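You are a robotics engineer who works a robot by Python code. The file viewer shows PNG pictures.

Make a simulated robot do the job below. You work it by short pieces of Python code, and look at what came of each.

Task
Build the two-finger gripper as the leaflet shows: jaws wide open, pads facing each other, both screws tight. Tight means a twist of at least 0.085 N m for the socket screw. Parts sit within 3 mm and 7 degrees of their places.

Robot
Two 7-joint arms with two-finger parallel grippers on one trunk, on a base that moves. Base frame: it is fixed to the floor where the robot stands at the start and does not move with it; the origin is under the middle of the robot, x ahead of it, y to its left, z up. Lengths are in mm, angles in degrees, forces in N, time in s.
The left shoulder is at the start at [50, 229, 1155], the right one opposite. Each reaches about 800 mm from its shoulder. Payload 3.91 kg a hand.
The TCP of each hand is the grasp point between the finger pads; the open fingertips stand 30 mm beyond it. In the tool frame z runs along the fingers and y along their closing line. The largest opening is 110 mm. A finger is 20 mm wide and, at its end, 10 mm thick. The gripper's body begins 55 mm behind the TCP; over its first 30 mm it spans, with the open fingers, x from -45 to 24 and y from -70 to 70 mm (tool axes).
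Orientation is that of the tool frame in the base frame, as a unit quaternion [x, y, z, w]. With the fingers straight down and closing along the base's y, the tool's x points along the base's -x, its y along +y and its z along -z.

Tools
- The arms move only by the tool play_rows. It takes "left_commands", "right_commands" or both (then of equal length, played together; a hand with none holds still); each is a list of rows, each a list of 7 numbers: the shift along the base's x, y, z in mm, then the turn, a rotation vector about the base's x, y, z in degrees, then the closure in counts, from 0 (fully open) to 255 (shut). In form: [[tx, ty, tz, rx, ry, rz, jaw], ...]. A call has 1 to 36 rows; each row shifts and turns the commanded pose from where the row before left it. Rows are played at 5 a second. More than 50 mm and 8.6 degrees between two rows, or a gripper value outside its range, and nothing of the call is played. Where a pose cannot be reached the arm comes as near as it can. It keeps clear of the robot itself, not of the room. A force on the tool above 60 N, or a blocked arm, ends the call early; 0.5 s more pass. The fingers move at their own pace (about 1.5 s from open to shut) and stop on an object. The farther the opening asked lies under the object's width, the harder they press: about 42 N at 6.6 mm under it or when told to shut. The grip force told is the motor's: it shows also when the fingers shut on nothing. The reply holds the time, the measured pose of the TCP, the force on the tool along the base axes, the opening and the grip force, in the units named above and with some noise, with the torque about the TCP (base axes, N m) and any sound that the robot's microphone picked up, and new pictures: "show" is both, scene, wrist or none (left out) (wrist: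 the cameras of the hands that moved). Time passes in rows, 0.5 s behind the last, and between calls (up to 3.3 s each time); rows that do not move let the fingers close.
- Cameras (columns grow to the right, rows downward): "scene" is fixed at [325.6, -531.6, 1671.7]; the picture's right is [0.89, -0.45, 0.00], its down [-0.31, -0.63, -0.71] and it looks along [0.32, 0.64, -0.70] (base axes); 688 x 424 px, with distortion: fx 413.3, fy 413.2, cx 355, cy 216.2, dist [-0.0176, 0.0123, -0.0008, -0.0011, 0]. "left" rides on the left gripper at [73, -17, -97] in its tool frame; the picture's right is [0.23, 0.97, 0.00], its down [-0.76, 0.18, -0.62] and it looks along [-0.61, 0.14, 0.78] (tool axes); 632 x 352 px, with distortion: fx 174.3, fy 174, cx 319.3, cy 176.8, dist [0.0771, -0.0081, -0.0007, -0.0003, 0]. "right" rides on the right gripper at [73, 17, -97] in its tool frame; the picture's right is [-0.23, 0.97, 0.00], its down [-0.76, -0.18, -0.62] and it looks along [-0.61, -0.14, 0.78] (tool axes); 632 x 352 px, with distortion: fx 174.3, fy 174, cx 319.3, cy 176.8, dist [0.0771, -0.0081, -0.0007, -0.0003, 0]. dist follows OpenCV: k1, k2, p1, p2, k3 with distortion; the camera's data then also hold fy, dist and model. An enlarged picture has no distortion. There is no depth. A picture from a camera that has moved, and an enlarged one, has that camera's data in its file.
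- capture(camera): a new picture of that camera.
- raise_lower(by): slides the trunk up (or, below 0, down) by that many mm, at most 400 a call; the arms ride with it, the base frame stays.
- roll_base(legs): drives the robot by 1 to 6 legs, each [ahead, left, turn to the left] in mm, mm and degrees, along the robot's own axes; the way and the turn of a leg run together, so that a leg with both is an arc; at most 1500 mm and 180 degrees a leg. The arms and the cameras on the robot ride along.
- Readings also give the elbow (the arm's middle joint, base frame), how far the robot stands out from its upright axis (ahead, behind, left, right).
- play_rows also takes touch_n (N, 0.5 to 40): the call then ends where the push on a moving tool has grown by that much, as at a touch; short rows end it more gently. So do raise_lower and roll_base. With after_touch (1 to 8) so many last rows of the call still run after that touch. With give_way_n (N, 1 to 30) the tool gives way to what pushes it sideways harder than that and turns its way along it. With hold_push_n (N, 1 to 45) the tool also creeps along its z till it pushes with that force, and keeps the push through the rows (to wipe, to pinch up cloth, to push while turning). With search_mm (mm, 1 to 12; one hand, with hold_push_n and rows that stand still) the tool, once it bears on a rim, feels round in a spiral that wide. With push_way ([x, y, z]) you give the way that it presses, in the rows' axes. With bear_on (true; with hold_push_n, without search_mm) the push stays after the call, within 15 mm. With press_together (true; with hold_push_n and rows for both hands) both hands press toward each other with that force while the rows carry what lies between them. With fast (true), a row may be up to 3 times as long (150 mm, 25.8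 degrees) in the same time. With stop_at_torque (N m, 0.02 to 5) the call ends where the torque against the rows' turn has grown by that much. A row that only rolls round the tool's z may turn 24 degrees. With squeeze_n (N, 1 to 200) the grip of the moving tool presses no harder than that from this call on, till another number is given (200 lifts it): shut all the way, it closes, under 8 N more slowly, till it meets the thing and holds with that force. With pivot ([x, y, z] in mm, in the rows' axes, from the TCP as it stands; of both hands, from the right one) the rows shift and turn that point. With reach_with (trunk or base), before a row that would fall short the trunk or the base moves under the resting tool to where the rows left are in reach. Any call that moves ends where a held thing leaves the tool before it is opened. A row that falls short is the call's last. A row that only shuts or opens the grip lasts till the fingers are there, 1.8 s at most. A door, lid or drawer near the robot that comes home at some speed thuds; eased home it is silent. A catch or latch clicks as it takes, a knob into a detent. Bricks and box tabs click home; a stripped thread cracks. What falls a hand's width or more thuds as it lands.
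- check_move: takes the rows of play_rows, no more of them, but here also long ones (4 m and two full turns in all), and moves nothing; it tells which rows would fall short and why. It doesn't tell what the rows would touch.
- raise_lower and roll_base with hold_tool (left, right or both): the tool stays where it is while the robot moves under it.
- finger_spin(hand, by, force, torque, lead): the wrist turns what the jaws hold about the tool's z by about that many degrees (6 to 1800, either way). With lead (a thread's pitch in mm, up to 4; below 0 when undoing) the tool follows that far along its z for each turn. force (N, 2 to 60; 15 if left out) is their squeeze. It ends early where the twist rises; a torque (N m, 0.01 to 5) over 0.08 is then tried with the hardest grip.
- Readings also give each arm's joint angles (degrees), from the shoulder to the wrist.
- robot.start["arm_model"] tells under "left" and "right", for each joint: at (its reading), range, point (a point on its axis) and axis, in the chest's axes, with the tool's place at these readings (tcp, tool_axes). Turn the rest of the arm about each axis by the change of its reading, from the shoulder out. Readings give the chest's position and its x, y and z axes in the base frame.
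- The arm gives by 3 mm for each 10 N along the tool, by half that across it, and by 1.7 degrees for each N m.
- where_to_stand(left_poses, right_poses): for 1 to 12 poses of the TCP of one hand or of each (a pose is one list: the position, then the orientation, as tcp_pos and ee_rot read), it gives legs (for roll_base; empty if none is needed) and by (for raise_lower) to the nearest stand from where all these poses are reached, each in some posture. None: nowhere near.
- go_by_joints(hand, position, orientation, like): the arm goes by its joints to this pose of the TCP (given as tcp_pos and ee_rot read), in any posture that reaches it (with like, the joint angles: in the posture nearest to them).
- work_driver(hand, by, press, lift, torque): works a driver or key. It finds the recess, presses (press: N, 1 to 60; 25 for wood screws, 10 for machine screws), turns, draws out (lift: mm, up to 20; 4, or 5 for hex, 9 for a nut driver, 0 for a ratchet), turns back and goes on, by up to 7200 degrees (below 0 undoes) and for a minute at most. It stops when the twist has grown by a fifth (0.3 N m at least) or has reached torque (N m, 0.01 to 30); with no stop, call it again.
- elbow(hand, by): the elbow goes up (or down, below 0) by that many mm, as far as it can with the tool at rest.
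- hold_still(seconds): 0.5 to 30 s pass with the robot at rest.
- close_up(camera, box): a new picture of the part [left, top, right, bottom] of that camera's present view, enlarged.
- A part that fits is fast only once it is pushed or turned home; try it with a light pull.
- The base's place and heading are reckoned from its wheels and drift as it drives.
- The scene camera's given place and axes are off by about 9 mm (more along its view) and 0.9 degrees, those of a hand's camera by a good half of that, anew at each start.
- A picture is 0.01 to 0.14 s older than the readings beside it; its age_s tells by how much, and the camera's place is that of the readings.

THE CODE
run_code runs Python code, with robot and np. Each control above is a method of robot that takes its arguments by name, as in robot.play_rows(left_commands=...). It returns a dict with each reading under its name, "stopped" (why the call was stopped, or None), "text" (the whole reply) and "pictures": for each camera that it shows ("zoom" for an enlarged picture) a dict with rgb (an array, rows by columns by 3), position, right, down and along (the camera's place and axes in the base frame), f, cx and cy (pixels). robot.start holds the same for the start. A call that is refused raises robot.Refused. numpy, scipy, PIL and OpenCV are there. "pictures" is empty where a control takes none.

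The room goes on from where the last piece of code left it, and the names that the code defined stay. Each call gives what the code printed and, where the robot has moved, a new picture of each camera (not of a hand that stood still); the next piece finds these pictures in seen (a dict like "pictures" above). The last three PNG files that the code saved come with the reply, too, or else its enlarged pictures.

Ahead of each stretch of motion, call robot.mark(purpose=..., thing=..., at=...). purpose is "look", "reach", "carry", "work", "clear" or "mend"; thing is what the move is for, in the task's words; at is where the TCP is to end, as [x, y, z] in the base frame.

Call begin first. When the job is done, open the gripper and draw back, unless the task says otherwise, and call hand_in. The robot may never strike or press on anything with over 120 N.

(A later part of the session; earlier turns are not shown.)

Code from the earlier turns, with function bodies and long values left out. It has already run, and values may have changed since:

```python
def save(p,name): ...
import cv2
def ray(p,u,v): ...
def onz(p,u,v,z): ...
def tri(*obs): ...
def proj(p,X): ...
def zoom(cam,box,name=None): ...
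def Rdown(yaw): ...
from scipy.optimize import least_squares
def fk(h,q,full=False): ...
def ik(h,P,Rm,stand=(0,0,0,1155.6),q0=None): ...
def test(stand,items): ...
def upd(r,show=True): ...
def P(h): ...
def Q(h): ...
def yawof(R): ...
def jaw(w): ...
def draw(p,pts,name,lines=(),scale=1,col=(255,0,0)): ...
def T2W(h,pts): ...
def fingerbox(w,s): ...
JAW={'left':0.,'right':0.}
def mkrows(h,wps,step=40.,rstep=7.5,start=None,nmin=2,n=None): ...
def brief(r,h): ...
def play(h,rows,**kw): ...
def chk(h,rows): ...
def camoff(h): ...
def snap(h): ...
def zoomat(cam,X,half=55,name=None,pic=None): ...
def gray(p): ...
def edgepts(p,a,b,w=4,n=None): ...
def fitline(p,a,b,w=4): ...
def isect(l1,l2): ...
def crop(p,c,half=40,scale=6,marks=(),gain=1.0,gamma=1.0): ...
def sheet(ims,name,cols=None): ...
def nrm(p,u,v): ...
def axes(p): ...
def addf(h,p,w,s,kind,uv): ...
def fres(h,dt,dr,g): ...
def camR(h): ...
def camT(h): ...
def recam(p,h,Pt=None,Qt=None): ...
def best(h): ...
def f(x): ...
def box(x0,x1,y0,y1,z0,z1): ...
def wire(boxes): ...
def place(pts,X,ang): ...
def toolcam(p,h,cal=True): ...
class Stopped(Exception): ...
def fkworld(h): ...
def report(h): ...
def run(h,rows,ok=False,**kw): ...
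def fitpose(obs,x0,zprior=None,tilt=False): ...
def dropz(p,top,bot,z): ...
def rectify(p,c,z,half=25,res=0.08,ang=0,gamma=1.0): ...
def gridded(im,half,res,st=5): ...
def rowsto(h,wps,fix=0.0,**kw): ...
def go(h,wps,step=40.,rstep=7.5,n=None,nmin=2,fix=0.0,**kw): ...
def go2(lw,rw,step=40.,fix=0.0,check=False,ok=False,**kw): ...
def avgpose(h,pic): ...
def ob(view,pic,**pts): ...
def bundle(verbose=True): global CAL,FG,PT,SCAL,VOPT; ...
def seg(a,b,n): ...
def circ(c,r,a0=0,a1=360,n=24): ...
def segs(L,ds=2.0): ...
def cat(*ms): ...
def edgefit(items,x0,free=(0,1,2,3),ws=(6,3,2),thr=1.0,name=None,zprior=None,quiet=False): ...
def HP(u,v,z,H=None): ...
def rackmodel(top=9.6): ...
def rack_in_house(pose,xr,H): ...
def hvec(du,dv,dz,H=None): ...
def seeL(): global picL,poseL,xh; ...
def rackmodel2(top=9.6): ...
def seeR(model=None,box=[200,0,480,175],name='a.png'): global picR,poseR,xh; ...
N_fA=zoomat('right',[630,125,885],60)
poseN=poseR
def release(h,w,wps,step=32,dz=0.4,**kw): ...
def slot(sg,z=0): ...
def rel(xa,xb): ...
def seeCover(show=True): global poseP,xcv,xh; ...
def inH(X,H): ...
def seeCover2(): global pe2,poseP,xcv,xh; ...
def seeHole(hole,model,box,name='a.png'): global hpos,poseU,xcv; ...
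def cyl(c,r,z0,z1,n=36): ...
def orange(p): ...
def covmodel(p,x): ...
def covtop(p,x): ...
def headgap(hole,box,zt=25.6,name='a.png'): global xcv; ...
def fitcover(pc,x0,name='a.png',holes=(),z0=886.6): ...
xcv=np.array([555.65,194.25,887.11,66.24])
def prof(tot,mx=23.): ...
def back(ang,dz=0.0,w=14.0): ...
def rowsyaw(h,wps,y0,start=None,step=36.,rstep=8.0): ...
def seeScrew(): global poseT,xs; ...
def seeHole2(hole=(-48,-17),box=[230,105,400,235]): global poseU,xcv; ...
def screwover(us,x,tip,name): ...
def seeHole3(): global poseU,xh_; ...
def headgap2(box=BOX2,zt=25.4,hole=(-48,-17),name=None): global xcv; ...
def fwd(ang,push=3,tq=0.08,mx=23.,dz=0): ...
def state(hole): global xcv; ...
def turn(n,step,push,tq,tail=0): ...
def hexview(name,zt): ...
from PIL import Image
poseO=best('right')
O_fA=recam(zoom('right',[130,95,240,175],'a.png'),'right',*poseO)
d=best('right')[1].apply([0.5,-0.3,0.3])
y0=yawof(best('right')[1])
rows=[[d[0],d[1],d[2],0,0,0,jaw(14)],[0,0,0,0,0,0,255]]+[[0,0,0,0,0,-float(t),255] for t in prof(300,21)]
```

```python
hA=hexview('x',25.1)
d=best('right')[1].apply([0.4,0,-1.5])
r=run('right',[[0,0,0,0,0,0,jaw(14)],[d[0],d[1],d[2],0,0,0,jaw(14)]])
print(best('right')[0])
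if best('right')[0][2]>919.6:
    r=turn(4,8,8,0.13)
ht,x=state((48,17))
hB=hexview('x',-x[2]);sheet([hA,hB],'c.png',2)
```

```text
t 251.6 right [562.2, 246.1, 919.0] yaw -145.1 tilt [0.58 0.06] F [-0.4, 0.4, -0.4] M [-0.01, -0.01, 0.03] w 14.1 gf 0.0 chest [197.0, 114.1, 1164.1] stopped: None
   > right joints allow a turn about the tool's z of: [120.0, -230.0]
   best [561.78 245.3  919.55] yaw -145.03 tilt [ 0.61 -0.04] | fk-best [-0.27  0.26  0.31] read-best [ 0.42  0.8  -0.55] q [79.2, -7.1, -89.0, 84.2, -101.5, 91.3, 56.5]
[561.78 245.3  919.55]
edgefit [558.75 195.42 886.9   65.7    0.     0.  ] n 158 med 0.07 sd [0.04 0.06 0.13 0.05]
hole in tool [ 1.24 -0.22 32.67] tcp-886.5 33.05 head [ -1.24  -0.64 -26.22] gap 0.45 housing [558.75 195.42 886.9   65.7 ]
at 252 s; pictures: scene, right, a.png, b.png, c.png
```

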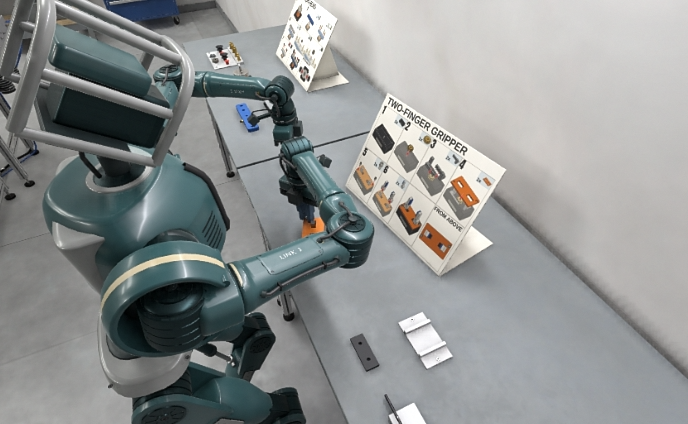

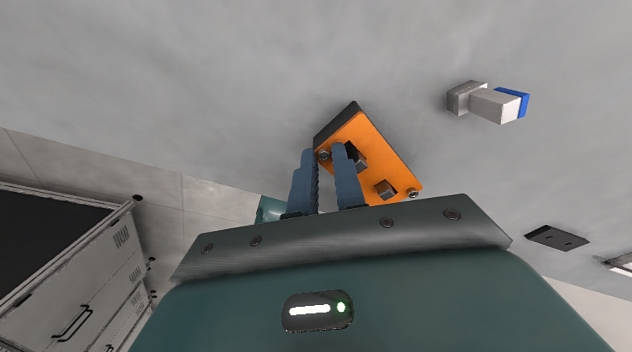

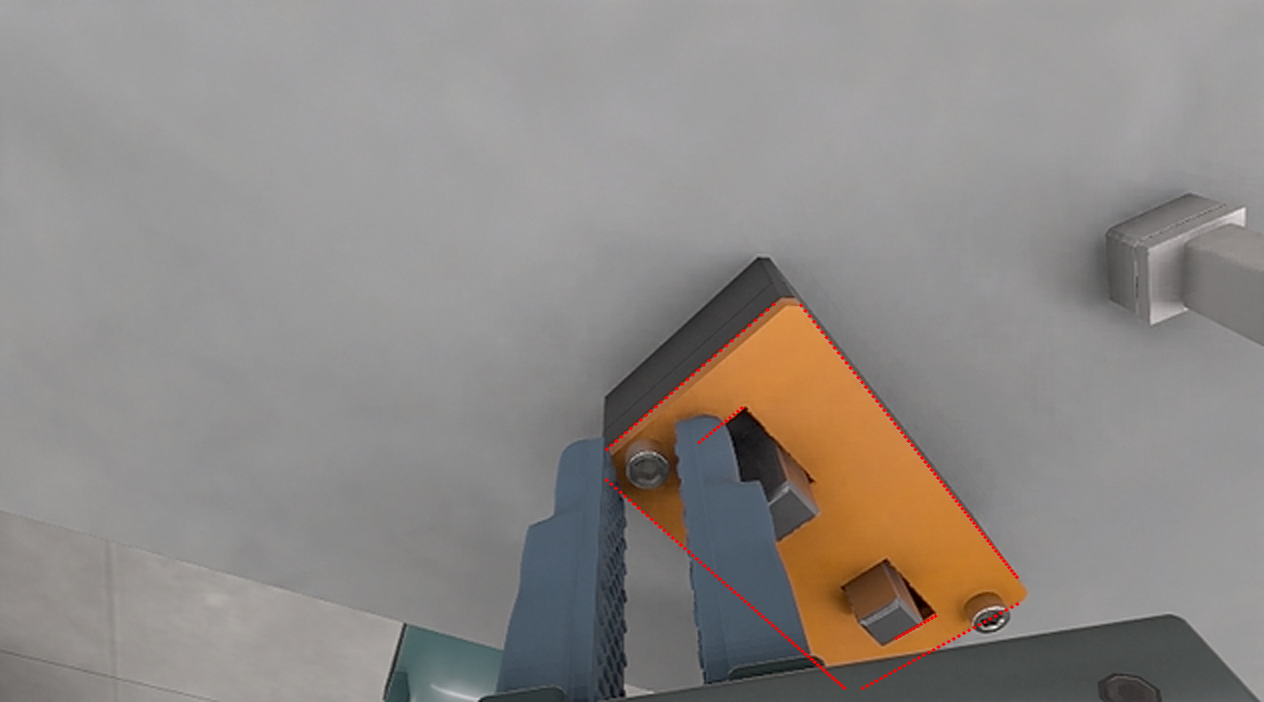

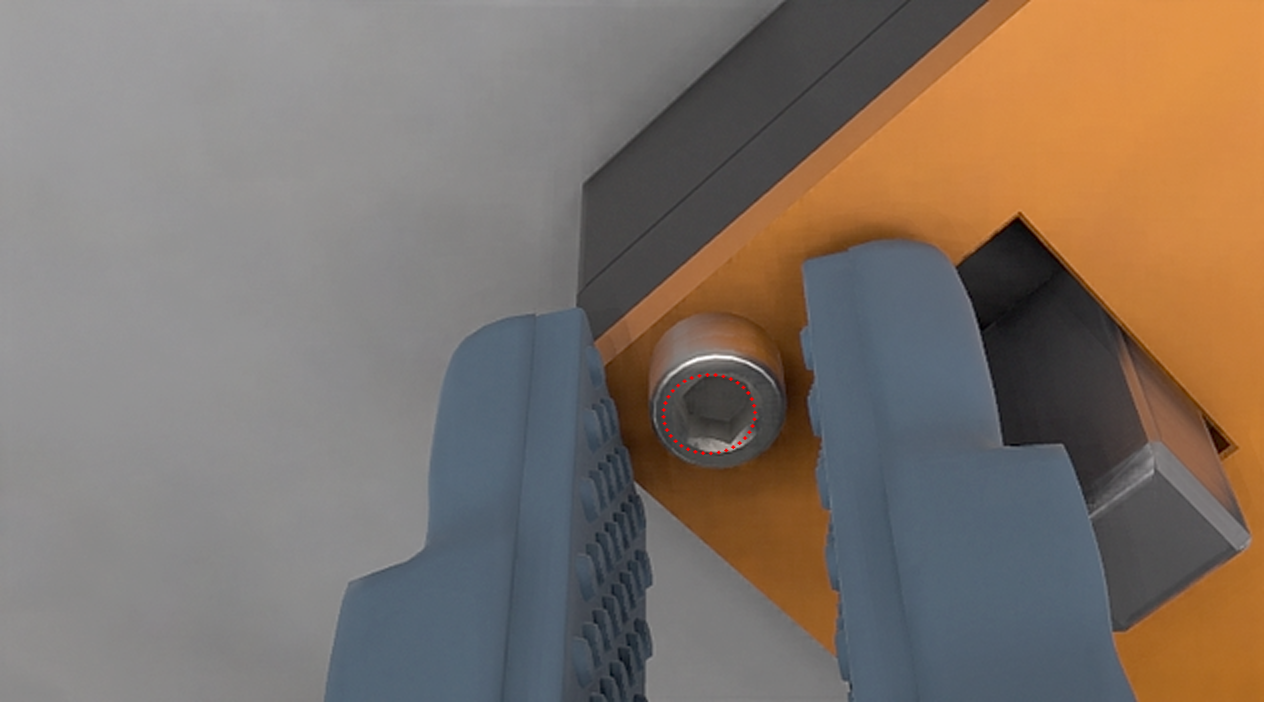

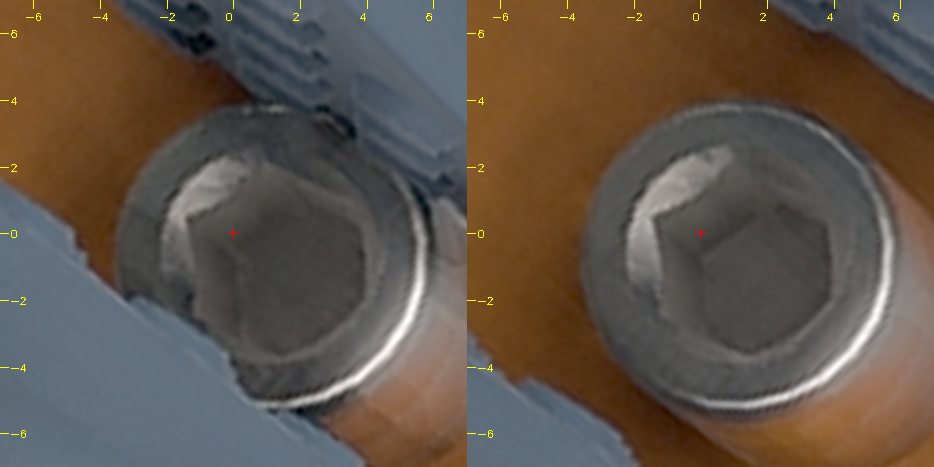

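```python
r=turn(4,8,8,0.13)
ht,x=state((48,17))
hC=hexview('x',-x[2]);sheet([hB,hC],'c.png',2)
```

```text
t 254.3 right [561.7, 246.1, 919.7] yaw -176.7 tilt [ 0.58 -0.21] F [-1.7, 0.6, 8.2] M [-0.06, 0.04, 0.06] w 7.9 gf 42.0 chest [196.1, 113.6, 1164.7] stopped: None
   > right joints allow a turn about the tool's z of: [90.0, -260.0]
   best [561.67 246.61 920.38] yaw -176.67 tilt [ 0.51 -0.21] | fk-best [0.01 0.34 0.49] read-best [ 0.03 -0.51 -0.68] q [77.8, -7.5, -87.5, 83.7, -103.0, 92.9, 87.7]
turned 31.6 z 919.55 -> 920.38
edgefit [558.63 195.88 887.47  65.47   0.     0.  ] n 187 med 0.19 sd [0.04 0.04 0.09 0.05]
hole in tool [ 1.13 -0.05 32.92] tcp-886.5 33.88 head [ -1.13   0.   -26.51] gap 0.40 housing [558.63 195.88 887.47  65.47]
at 254 s; pictures: scene, right, a.png, b.png, c.png
```

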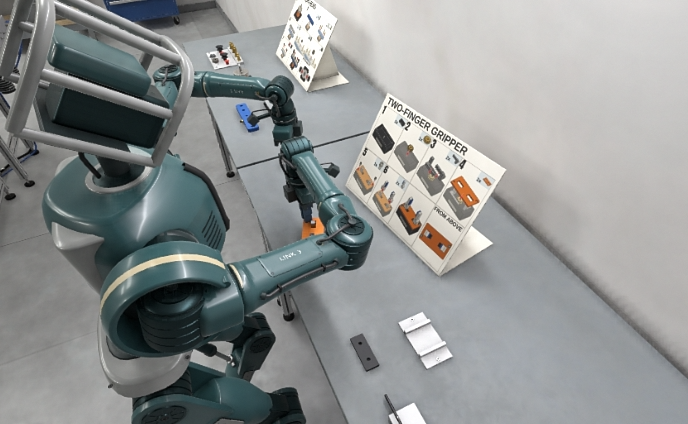

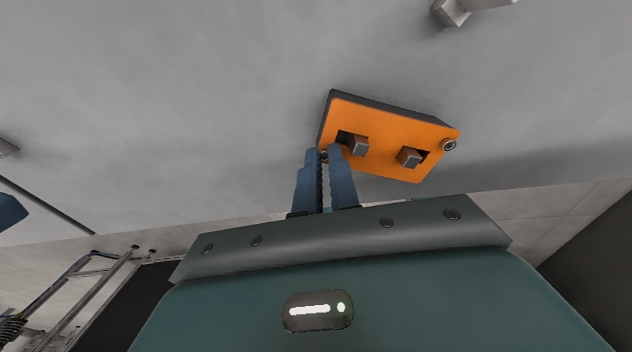

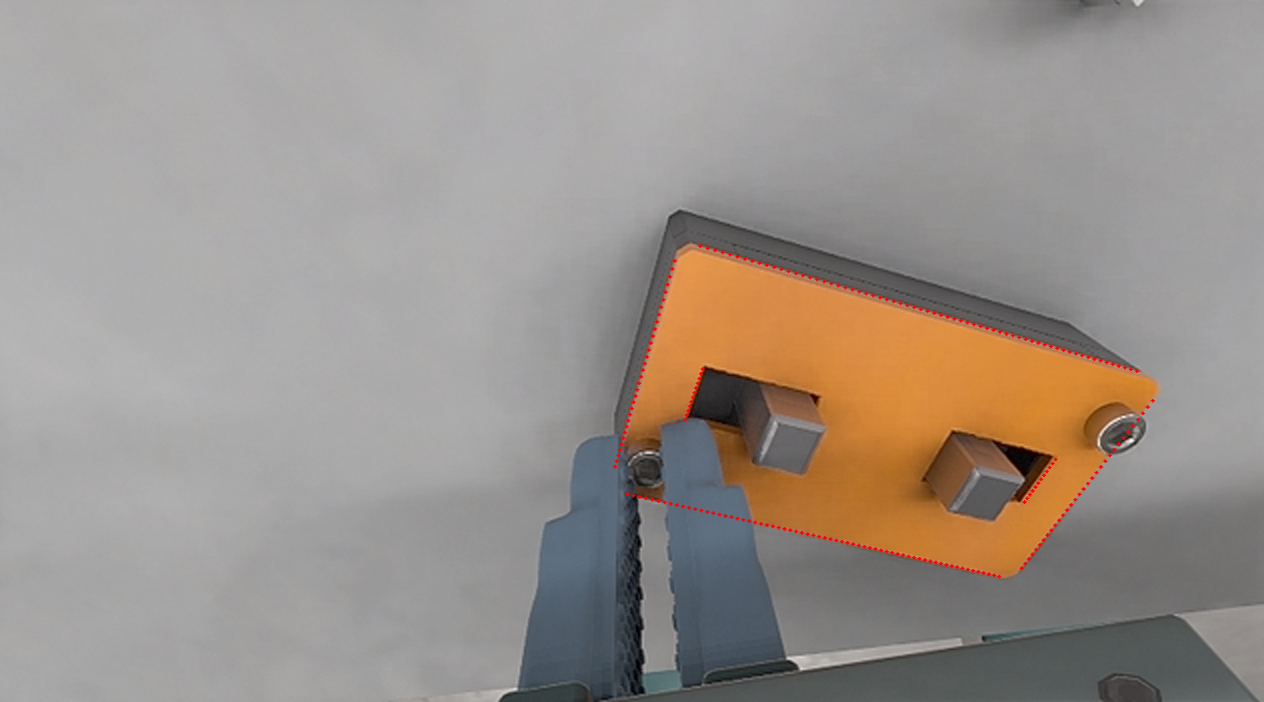

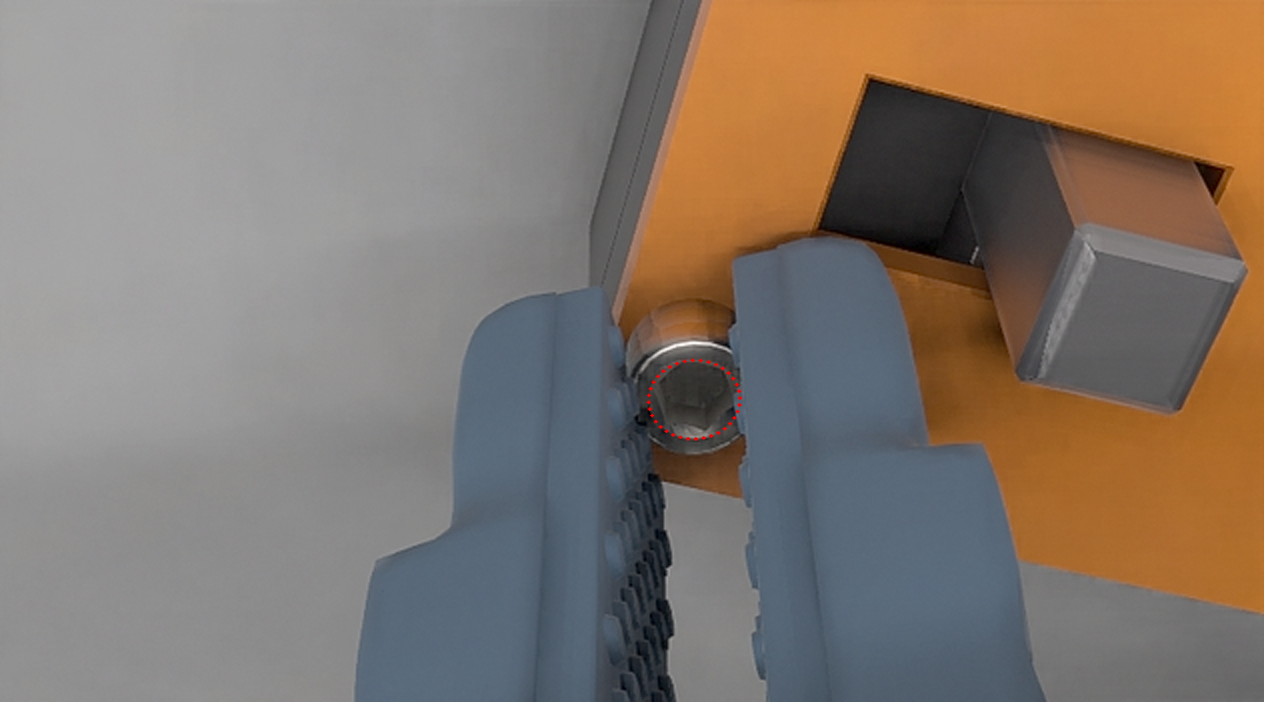

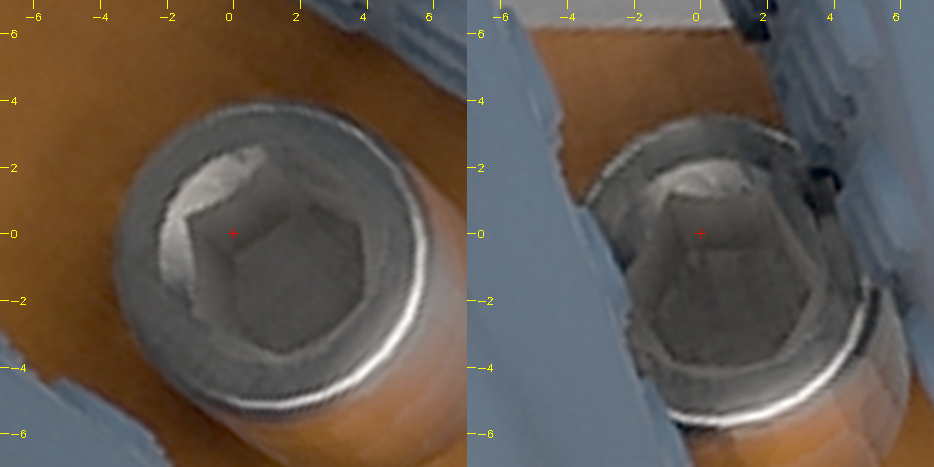

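```python
r=turn(4,8,8,0.12)
ht,x=state((48,17))
hD=hexview('x',-x[2]);sheet([hC,hD],'c.png',2)
```

```text
t 256.1 right [562.2, 246.7, 919.7] yaw 151.6 tilt [ 0.5  -0.36] F [-1.2, 1.4, 7.1] M [0.09, -0.04, 0.18] w 7.9 gf 41.8 chest [196.3, 113.8, 1164.6] stopped: None
   > right joints allow a turn about the tool's z of: [60.0, -290.0]
   best [562.08 247.   920.34] yaw 151.48 tilt [ 0.39 -0.32] | fk-best [0.04 0.21 0.11] read-best [ 0.12 -0.3  -0.64] q [76.1, -7.7, -85.8, 83.4, -104.8, 94.6, 119.0]
turned 31.8 z 920.38 -> 920.34
edgefit [558.88 195.71 887.58  65.38   0.     0.  ] n 194 med 0.18 sd [0.03 0.03 0.07 0.04]
hole in tool [ 1.17 -0.19 32.77] tcp-886.5 33.84 head [ -1.17  -0.12 -26.37] gap 0.39 housing [558.88 195.71 887.58  65.38]
at 256 s; pictures: scene, right, a.png, b.png, c.png
```

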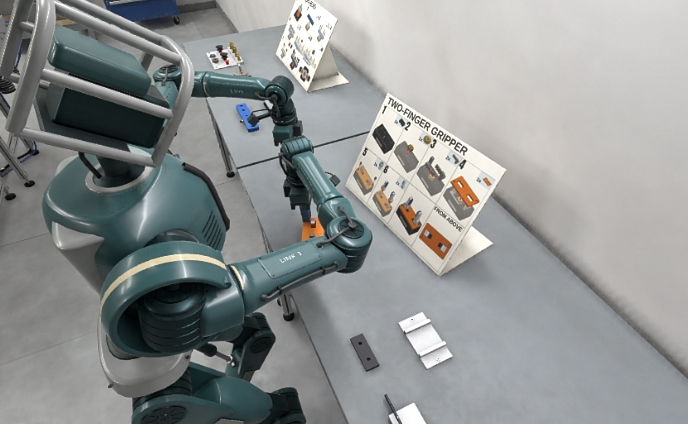

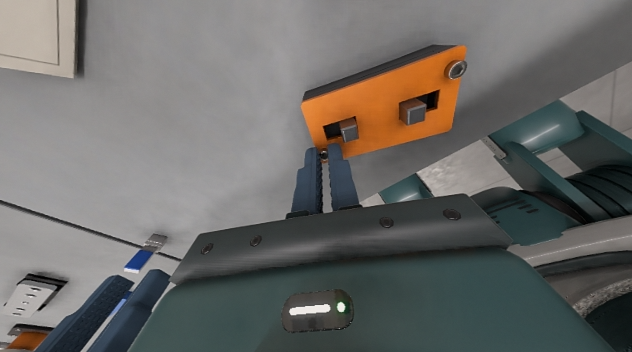

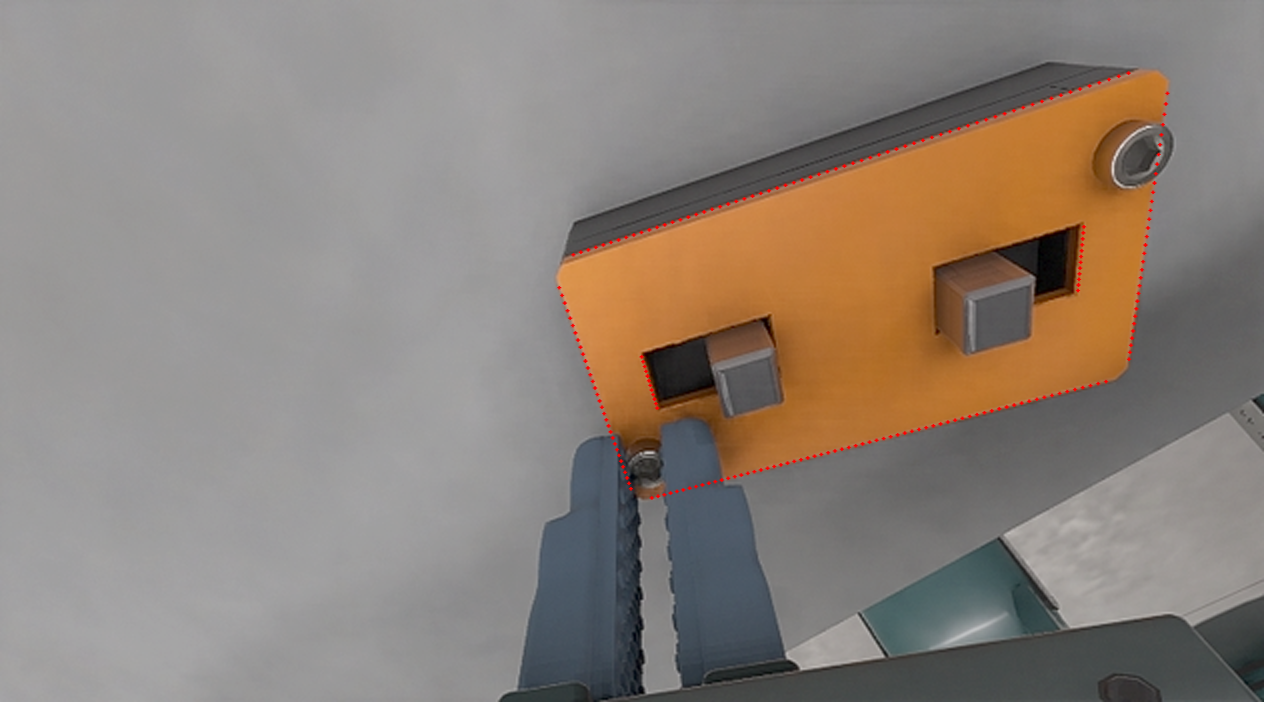

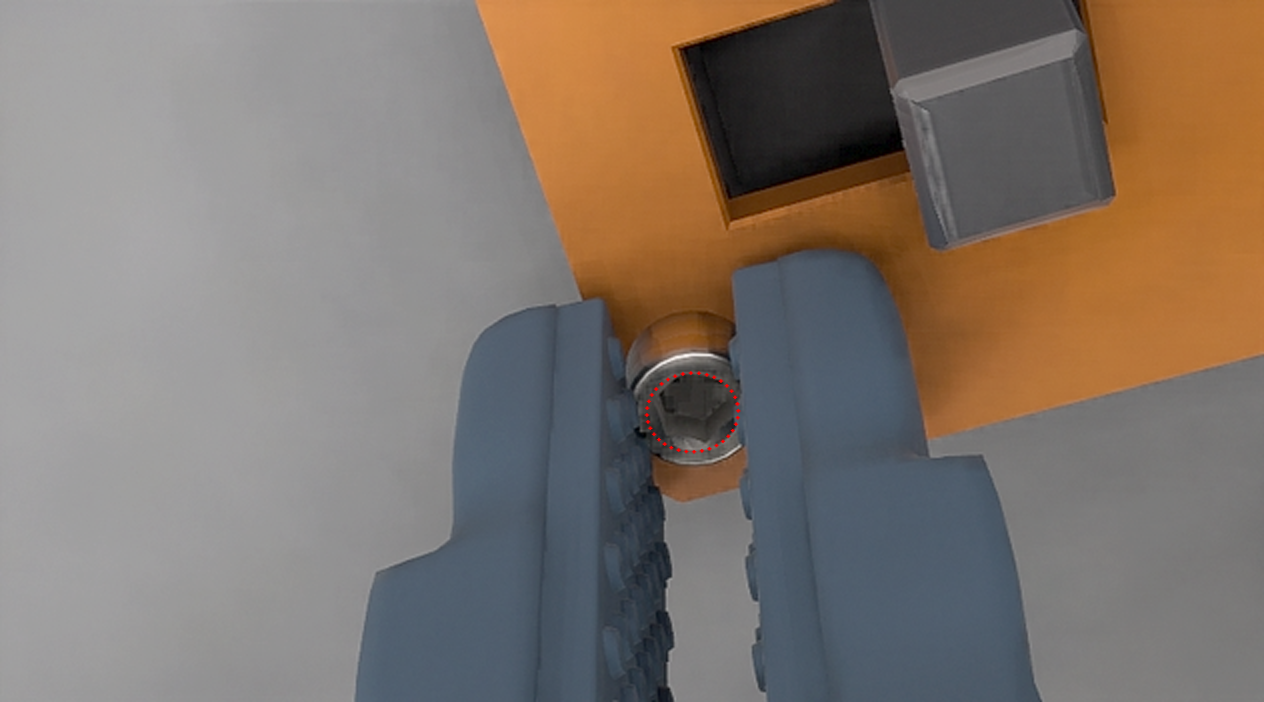

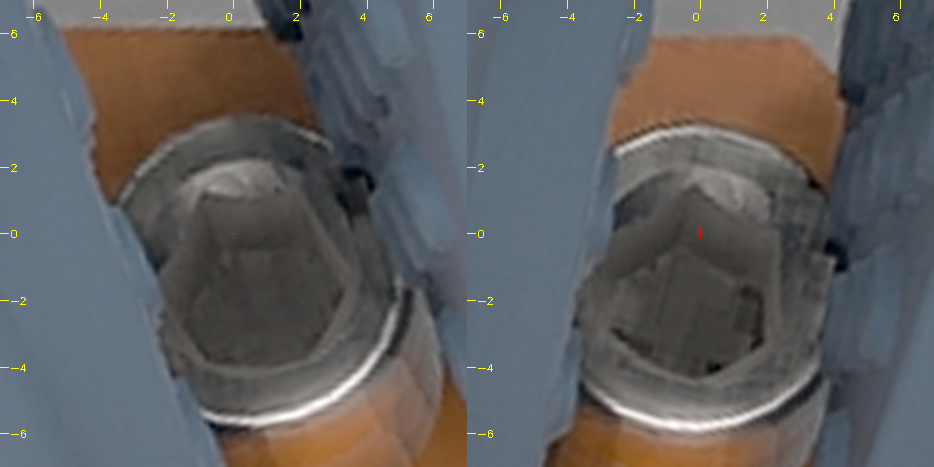

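```python
poseL=best('left');print(poseL[0],yawof(poseL[1]))
O_fB=recam(zoom('left',[360,70,466,129]),'left',*poseL)
def up(p,k=2,g=.8): return cv2.resize((255*(p['rgb']/255.)**g).astype(np.uint8),None,fx=k,fy=k,interpolation=cv2.INTER_CUBIC)
Image.fromarray(up(O_fA)).save('a.png');Image.fromarray(up(N_fA)).save('b.png');Image.fromarray(up(O_fB)).save('c.png')
print(N_fA['position'],O_fA['position'],poseN)
```

```text
[596.99 456.35 967.02] -30.17022364037902
[ 586.3  220.5 1011.4] [ 505.74  187.7  1035.01] (array([540.69, 160.39, 914.08]), Rotation.from_matrix(array([[ 0.41,  0.91,  0.  ],
                            [ 0.91, -0.41, -0.  ],
                            [-0.  ,  0.  , -1.  ]])))
at 256 s; pictures: a.png, b.png, c.png
```

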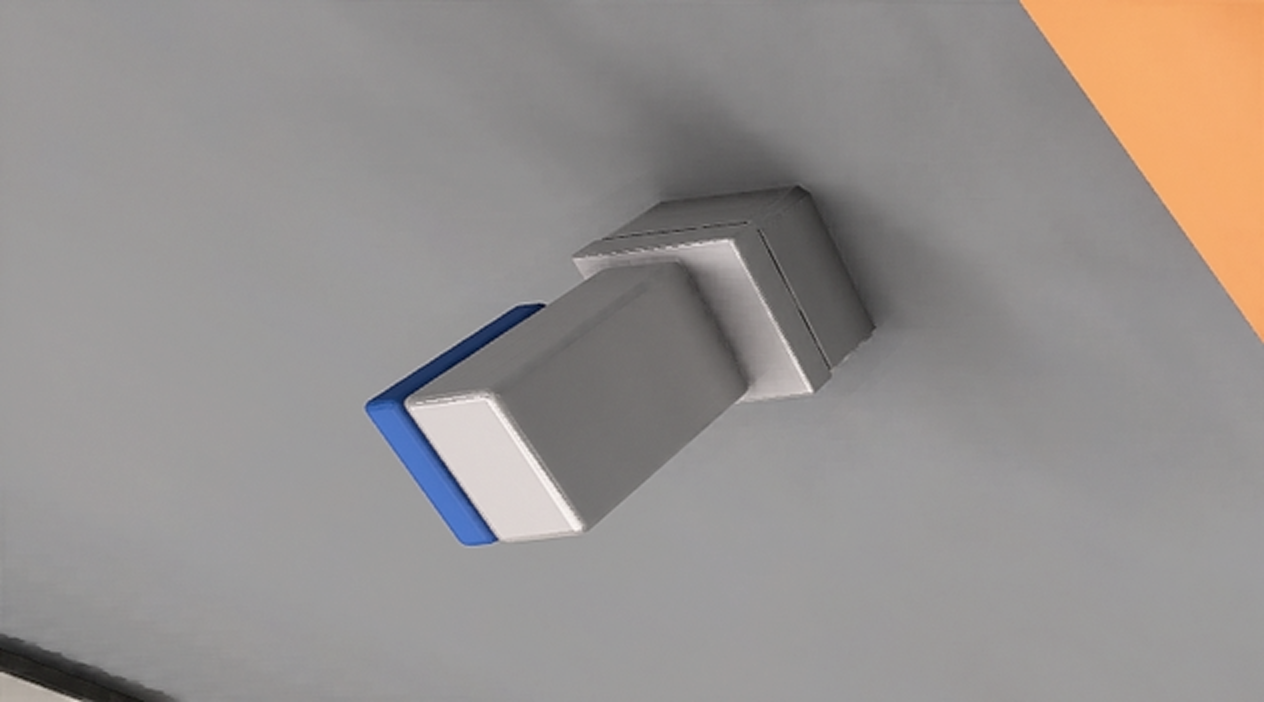

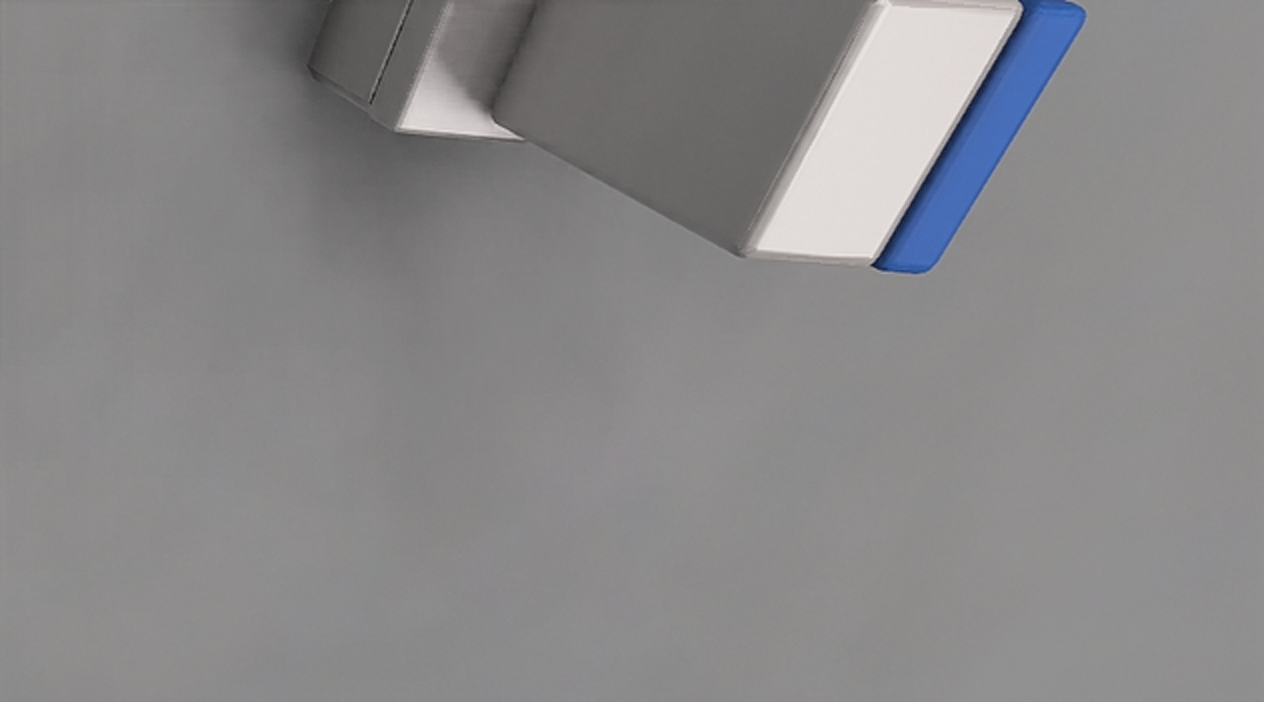

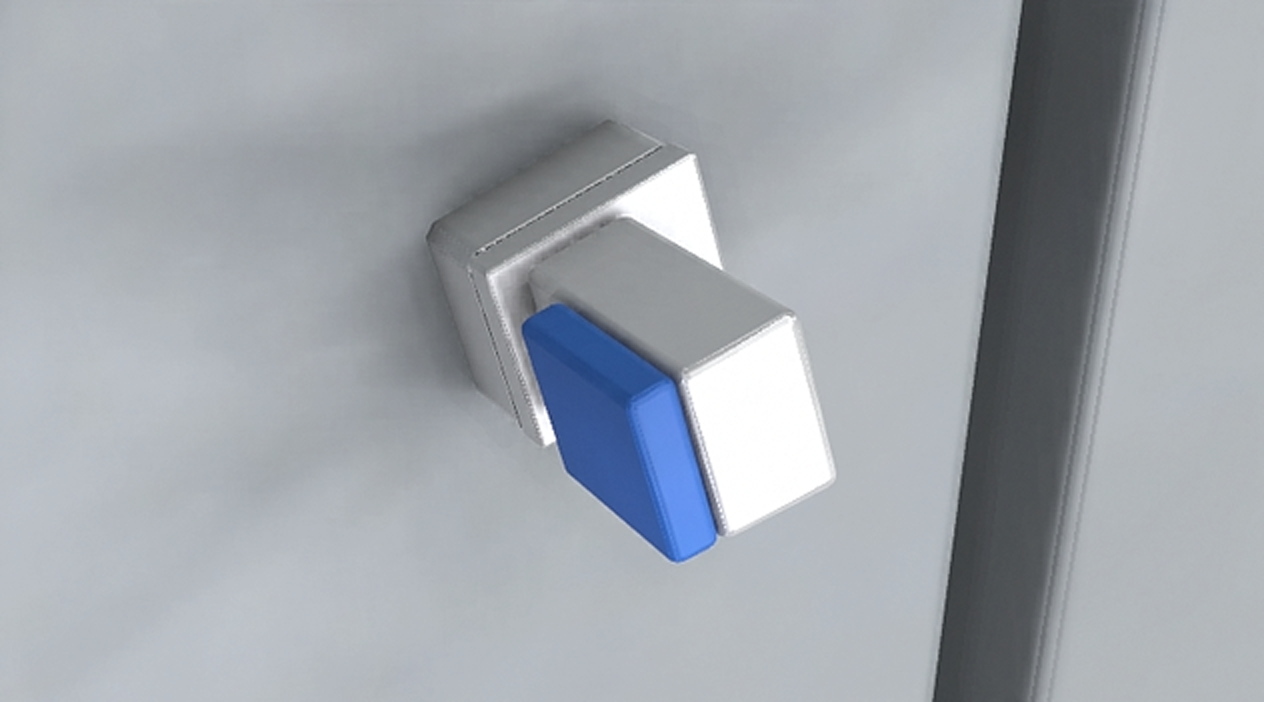

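```python
NfA=recam(N_fA,'right',*poseN)
def jpt(g,part,fx,sy,top):
    a,b,hb,c0,c1,w,H,t,pz=g
    if part=='base': return [a*fx,b*sy,hb if top else 0]
    if part=='blade': return [c1 if fx>0 else c0,w*sy,H if top else hb]
    return [c1+t,w*sy,H if top else pz]
oA=[('base',-1,1,1,735,236),('base',1,1,1,573,259),('base',-1,-1,1,815,393),('base',-1,1,0,803,186),('base',1,1,0,660,203),('base',-1,-1,0,877,327),
('blade',-1,1,1,496,393),('blade',1,1,1,406,399),('blade',-1,-1,1,585,530),('blade',1,-1,1,497,541),('pad',1,1,1,365,403),('pad',1,-1,1,462,545),('blade',-1,1,0,680,262),('blade',-1,-1,0,749,388),('pad',1,1,0,522,304)]
oB=[('base',1,1,1,487,272),('base',-1,1,1,697,154),('base',1,-1,1,541,446),('base',-1,1,0,611,120),('base',1,1,0,425,232),('base',1,-1,0,478,392),('blade',1,1,1,682,373),('blade',-1,1,1,795,312),('blade',-1,-1,1,836,480),('blade',1,-1,1,722,537),('pad',1,1,1,632,403),('pad',1,-1,1,676,564),('pad',1,1,0,521,321),('pad',1,-1,0,567,473),('blade',-1,1,0,628,214),('blade',1,1,0,528,268)]
oN=[('base',-1,1,1,396,132),('base',-1,1,0,308,70),('blade',-1,1,0,493,120),('blade',-1,1,1,742,257),('blade',1,1,1,873,266),('pad',1,1,1,930,274),('blade',-1,-1,1,880,-3),('pad',1,-1,1,1088,8)]
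import itertools
res=[]
for sA,sB,sN in itertools.product((1,-1),repeat=3):
    def f(x):
        g=x[:9];o=[]
        for p,ob,s,X in ((O_fA,oA,sA,x[9:12]),(O_fB,oB,sB,x[12:15]),(NfA,oN,sN,x[9:12])):
            M=np.array([jpt(g,q[0],q[1],q[2]*s,q[3]) for q in ob]);uv=(np.array([q[4:] for q in ob])+.5)/2-.5
            o+=list((proj(p,place(M,[X[0],X[1],850.6],X[2]))-uv).ravel())
        return np.array(o)
    s=least_squares(f,[9,9,16,-3,5,7,55,3,30,630,125,-17,605,541,-70],bounds=([1]*3+[-20,-20]+[1]*4+[-np.inf]*6,np.inf),loss='soft_l1',f_scale=1.5)
    res.append((s.cost,sA,sB,sN,s.x,np.sqrt(np.mean(s.fun**2))))
res.sort(key=lambda r:r[0]);print(res[0]);print(res[1][0])
GJ=res[0][4][:9];XA=res[0][4][9:12];XB=res[0][4][12:15]
```

```text
(np.float64(45.44069345949323), -1, -1, -1, array([  9.24,   9.04,  16.93,  -2.71,   6.06,   7.57,  49.29,   3.91,  25.81, 639.66, 146.87, -41.62, 600.29, 558.43, -75.37]), np.float64(1.2402630784436492))
1972.939165761744
at 256 s; pictures: none, as the robot has not moved
```

```python
pb,Qb=best('right');y0=yawof(Qb)-360;yu=xcv[3]-270
c=HP(0,0,921.5,xcv);print(pb,y0,yu,c)
robot.mark(purpose='reach',thing='rack posts',at=[float(v) for v in c])
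JAW['right']=jaw(13)
wps=[(pb+[0,0,10],y0,13),(HP(41,14,939,xcv),y0+1,10),(HP(20,6,943,xcv),y0+2,6),(HP(3,0.5,938,xcv),yu,5),(HP(0,0,930,xcv),yu,5),(c,yu,5)]
rows=[[0,0,1.9,0,0,0,255],[0,0,0,0,0,0,jaw(13)]]+rowsyaw('right',wps,y0,step=14)
print(len(rows));t=robot.check_move(right_commands=rows)['text'];print(t)
assert 'every row is in reach' in t
r=run('right',rows)
pose=best('right');pc=recam(zoom('right',[200,70,440,205]),'right',*pose)
xcv=fitcover(pc,xcv,'a.png');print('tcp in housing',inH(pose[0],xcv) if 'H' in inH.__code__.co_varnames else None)
```

```text
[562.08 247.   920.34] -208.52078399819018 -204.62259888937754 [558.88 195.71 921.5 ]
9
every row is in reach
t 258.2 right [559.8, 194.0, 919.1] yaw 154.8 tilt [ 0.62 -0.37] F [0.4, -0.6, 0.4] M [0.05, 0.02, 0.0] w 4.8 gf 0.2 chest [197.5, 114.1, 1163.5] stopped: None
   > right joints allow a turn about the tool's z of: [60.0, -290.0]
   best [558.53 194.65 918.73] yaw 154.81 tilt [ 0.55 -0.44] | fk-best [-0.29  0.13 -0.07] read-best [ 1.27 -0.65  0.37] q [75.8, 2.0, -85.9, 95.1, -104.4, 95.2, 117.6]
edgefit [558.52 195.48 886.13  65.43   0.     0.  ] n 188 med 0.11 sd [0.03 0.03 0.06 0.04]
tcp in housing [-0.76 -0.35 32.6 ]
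at 258 s; pictures: scene, right, a.png
```

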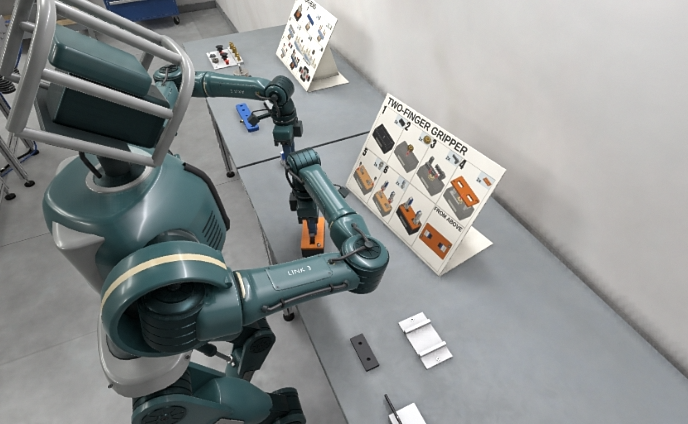

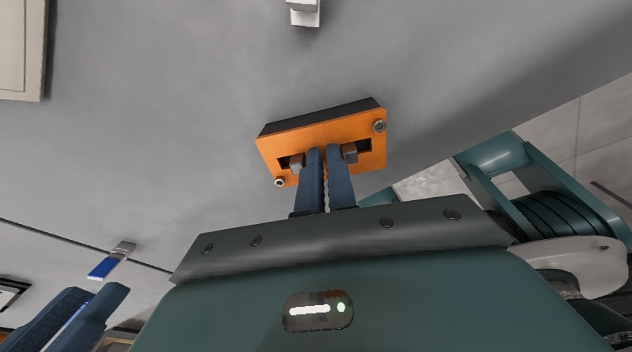

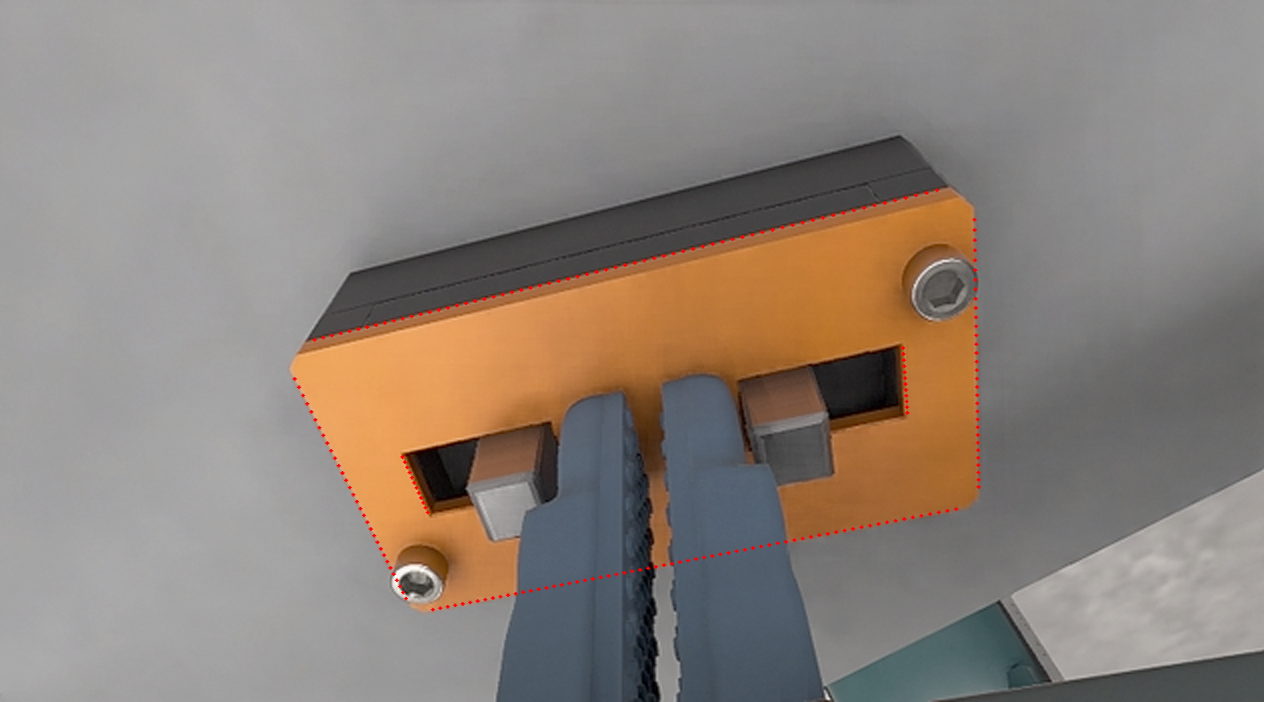

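```python
robot.mark(purpose='work',thing='racks',at=[558.5,195.,919.5])
ws=[9,14,20,26,31,35,37.5,38.5]
r=run('right',[[0,0,0.8 if i==0 else 0,0,0,0,jaw(w)] for i,w in enumerate(ws)])
pose=best('right');pc=recam(zoom('right',[230,85,420,192]),'right',*pose)
xcv=fitcover(pc,xcv,'a.png')
Image.fromarray(gridded(rectify(pc,xcv[:2],xcv[2],(58,32),.09,ang=xcv[3],gamma=.8),(58,32),.09,5)).save('b.png')
```

```text
t 260.8 right [559.1, 195.0, 921.3] yaw 154.8 tilt [ 0.62 -0.37] F [0.2, 0.5, 0.2] M [0.0, 0.01, -0.02] w 38.2 gf 0.0 chest [197.5, 114.1, 1163.5] stopped: None
   > right joints allow a turn about the tool's z of: [60.0, -290.0]
   best [558.63 195.27 920.54] yaw 154.78 tilt [ 0.56 -0.31] | fk-best [-0.    0.06 -0.26] read-best [ 0.47 -0.27  0.76] q [75.9, 2.0, -85.7, 95.1, -104.3, 95.2, 117.6]
edgefit [558.5  195.82 886.72  65.41   0.     0.  ] n 182 med 0.15 sd [0.03 0.02 0.06 0.03]
at 261 s; pictures: scene, right, a.png, b.png
```

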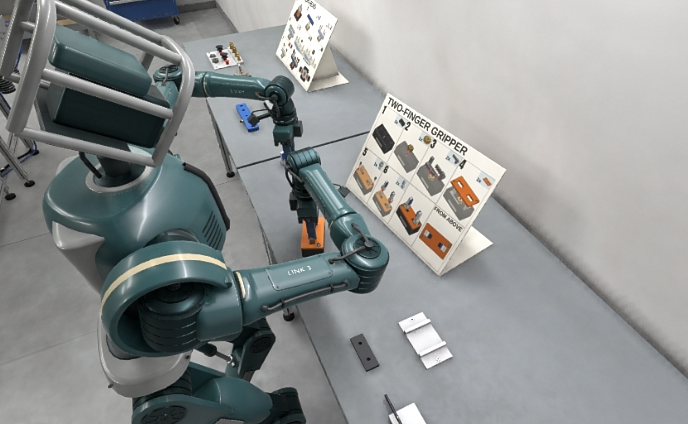

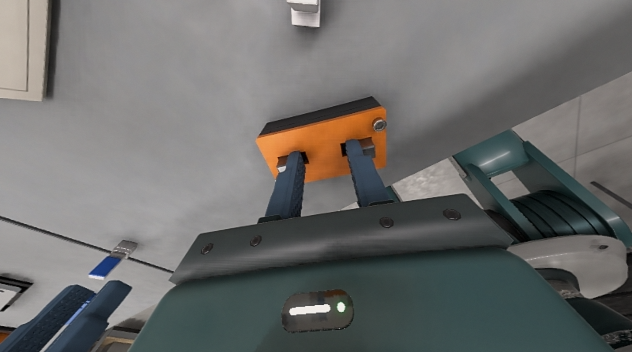

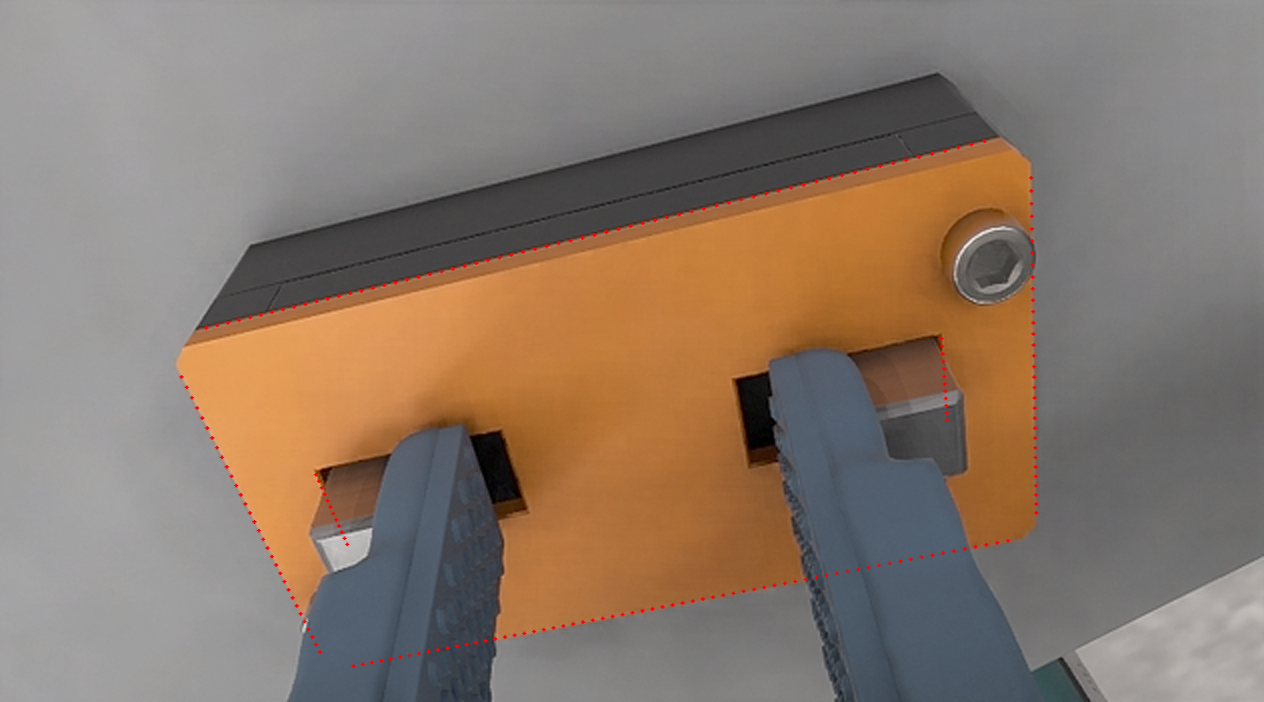

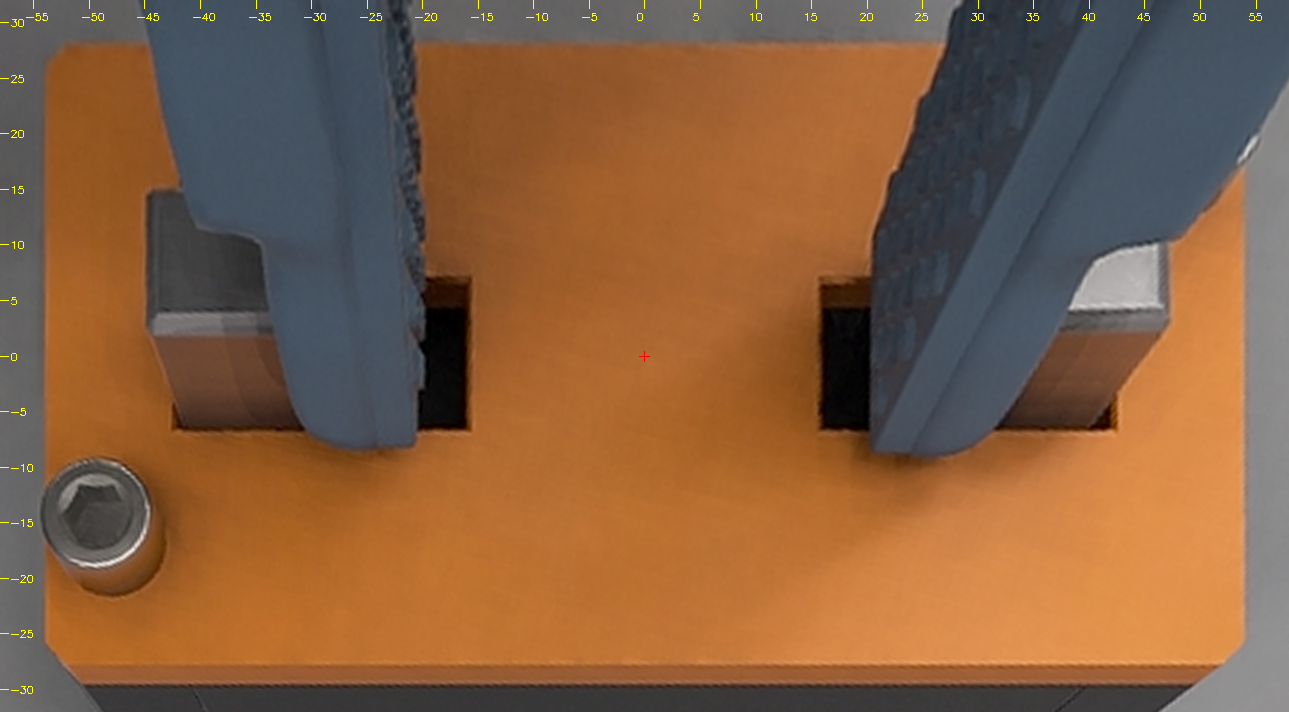

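```python
pb,Qb=best('right');y0=yawof(Qb)-360
GC=(GJ[3]+GJ[4]+GJ[7])/2
gA=place([GC,0,0],[XA[0],XA[1],0],XA[2]);yA=XA[2]-90;print(GC,gA,yA)
robot.mark(purpose='reach',thing='jaw',at=[float(gA[0]),float(gA[1]),903.6])
JAW['right']=jaw(33)
wps=[(pb+[0,0,14],y0,31),(pb+[8,-5,30],y0+8,29),(np.r_[(pb[:2]+gA[:2])/2,958],(y0+yA)/2,28),(np.r_[gA[:2]+[-3,2],950],yA-3,28),(np.r_[gA[:2],940],yA,28)]
rows=[[0,0,0.5,0,0,0,jaw(33)]]+rowsyaw('right',wps,y0,step=24)
print(len(rows));t=robot.check_move(right_commands=rows)['text'];print(t)
assert 'every row is in reach' in t
r=run('right',rows)
poseP=best('right');P_fA=recam(zoomat('right',[XA[0],XA[1],880],52),'right',*poseP)
def jwire(g=GJ):
    a,b,hb,c0,c1,w,H,t,pz=g
    return wire([(-a,a,-b,b,0,hb),(c0,c1,-w,w,hb,H),(c1,c1+t,-w,w,pz,H)])
JW,JL=jwire();draw(P_fA,place(JW,[XA[0],XA[1],850.6],XA[2]),'a.png',JL,2)
Image.fromarray(up(P_fA)).save('b.png')
```

```text
3.6324797090622187 [642.37 144.46   0.  ] -131.61504078736192
14
every row is in reach
t 264.3 right [642.6, 141.5, 939.2] yaw -131.5 tilt [ 0.56 -0.13] F [0.0, 0.2, 0.6] M [-0.02, -0.02, 0.0] w 28.5 gf 0.1 chest [197.5, 114.0, 1163.5] stopped: None
   > right joints allow a turn about the tool's z of: [150.0, -200.0]
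   best [642.31 142.4  939.22] yaw -131.52 tilt [ 0.56 -0.18] | fk-best [-0.04  0.23 -0.04] read-best [ 0.29 -0.9  -0.02] q [81.8, 9.6, -86.0, 86.8, -98.8, 92.2, 28.7]
at 264 s; pictures: scene, right, a.png, b.png
```

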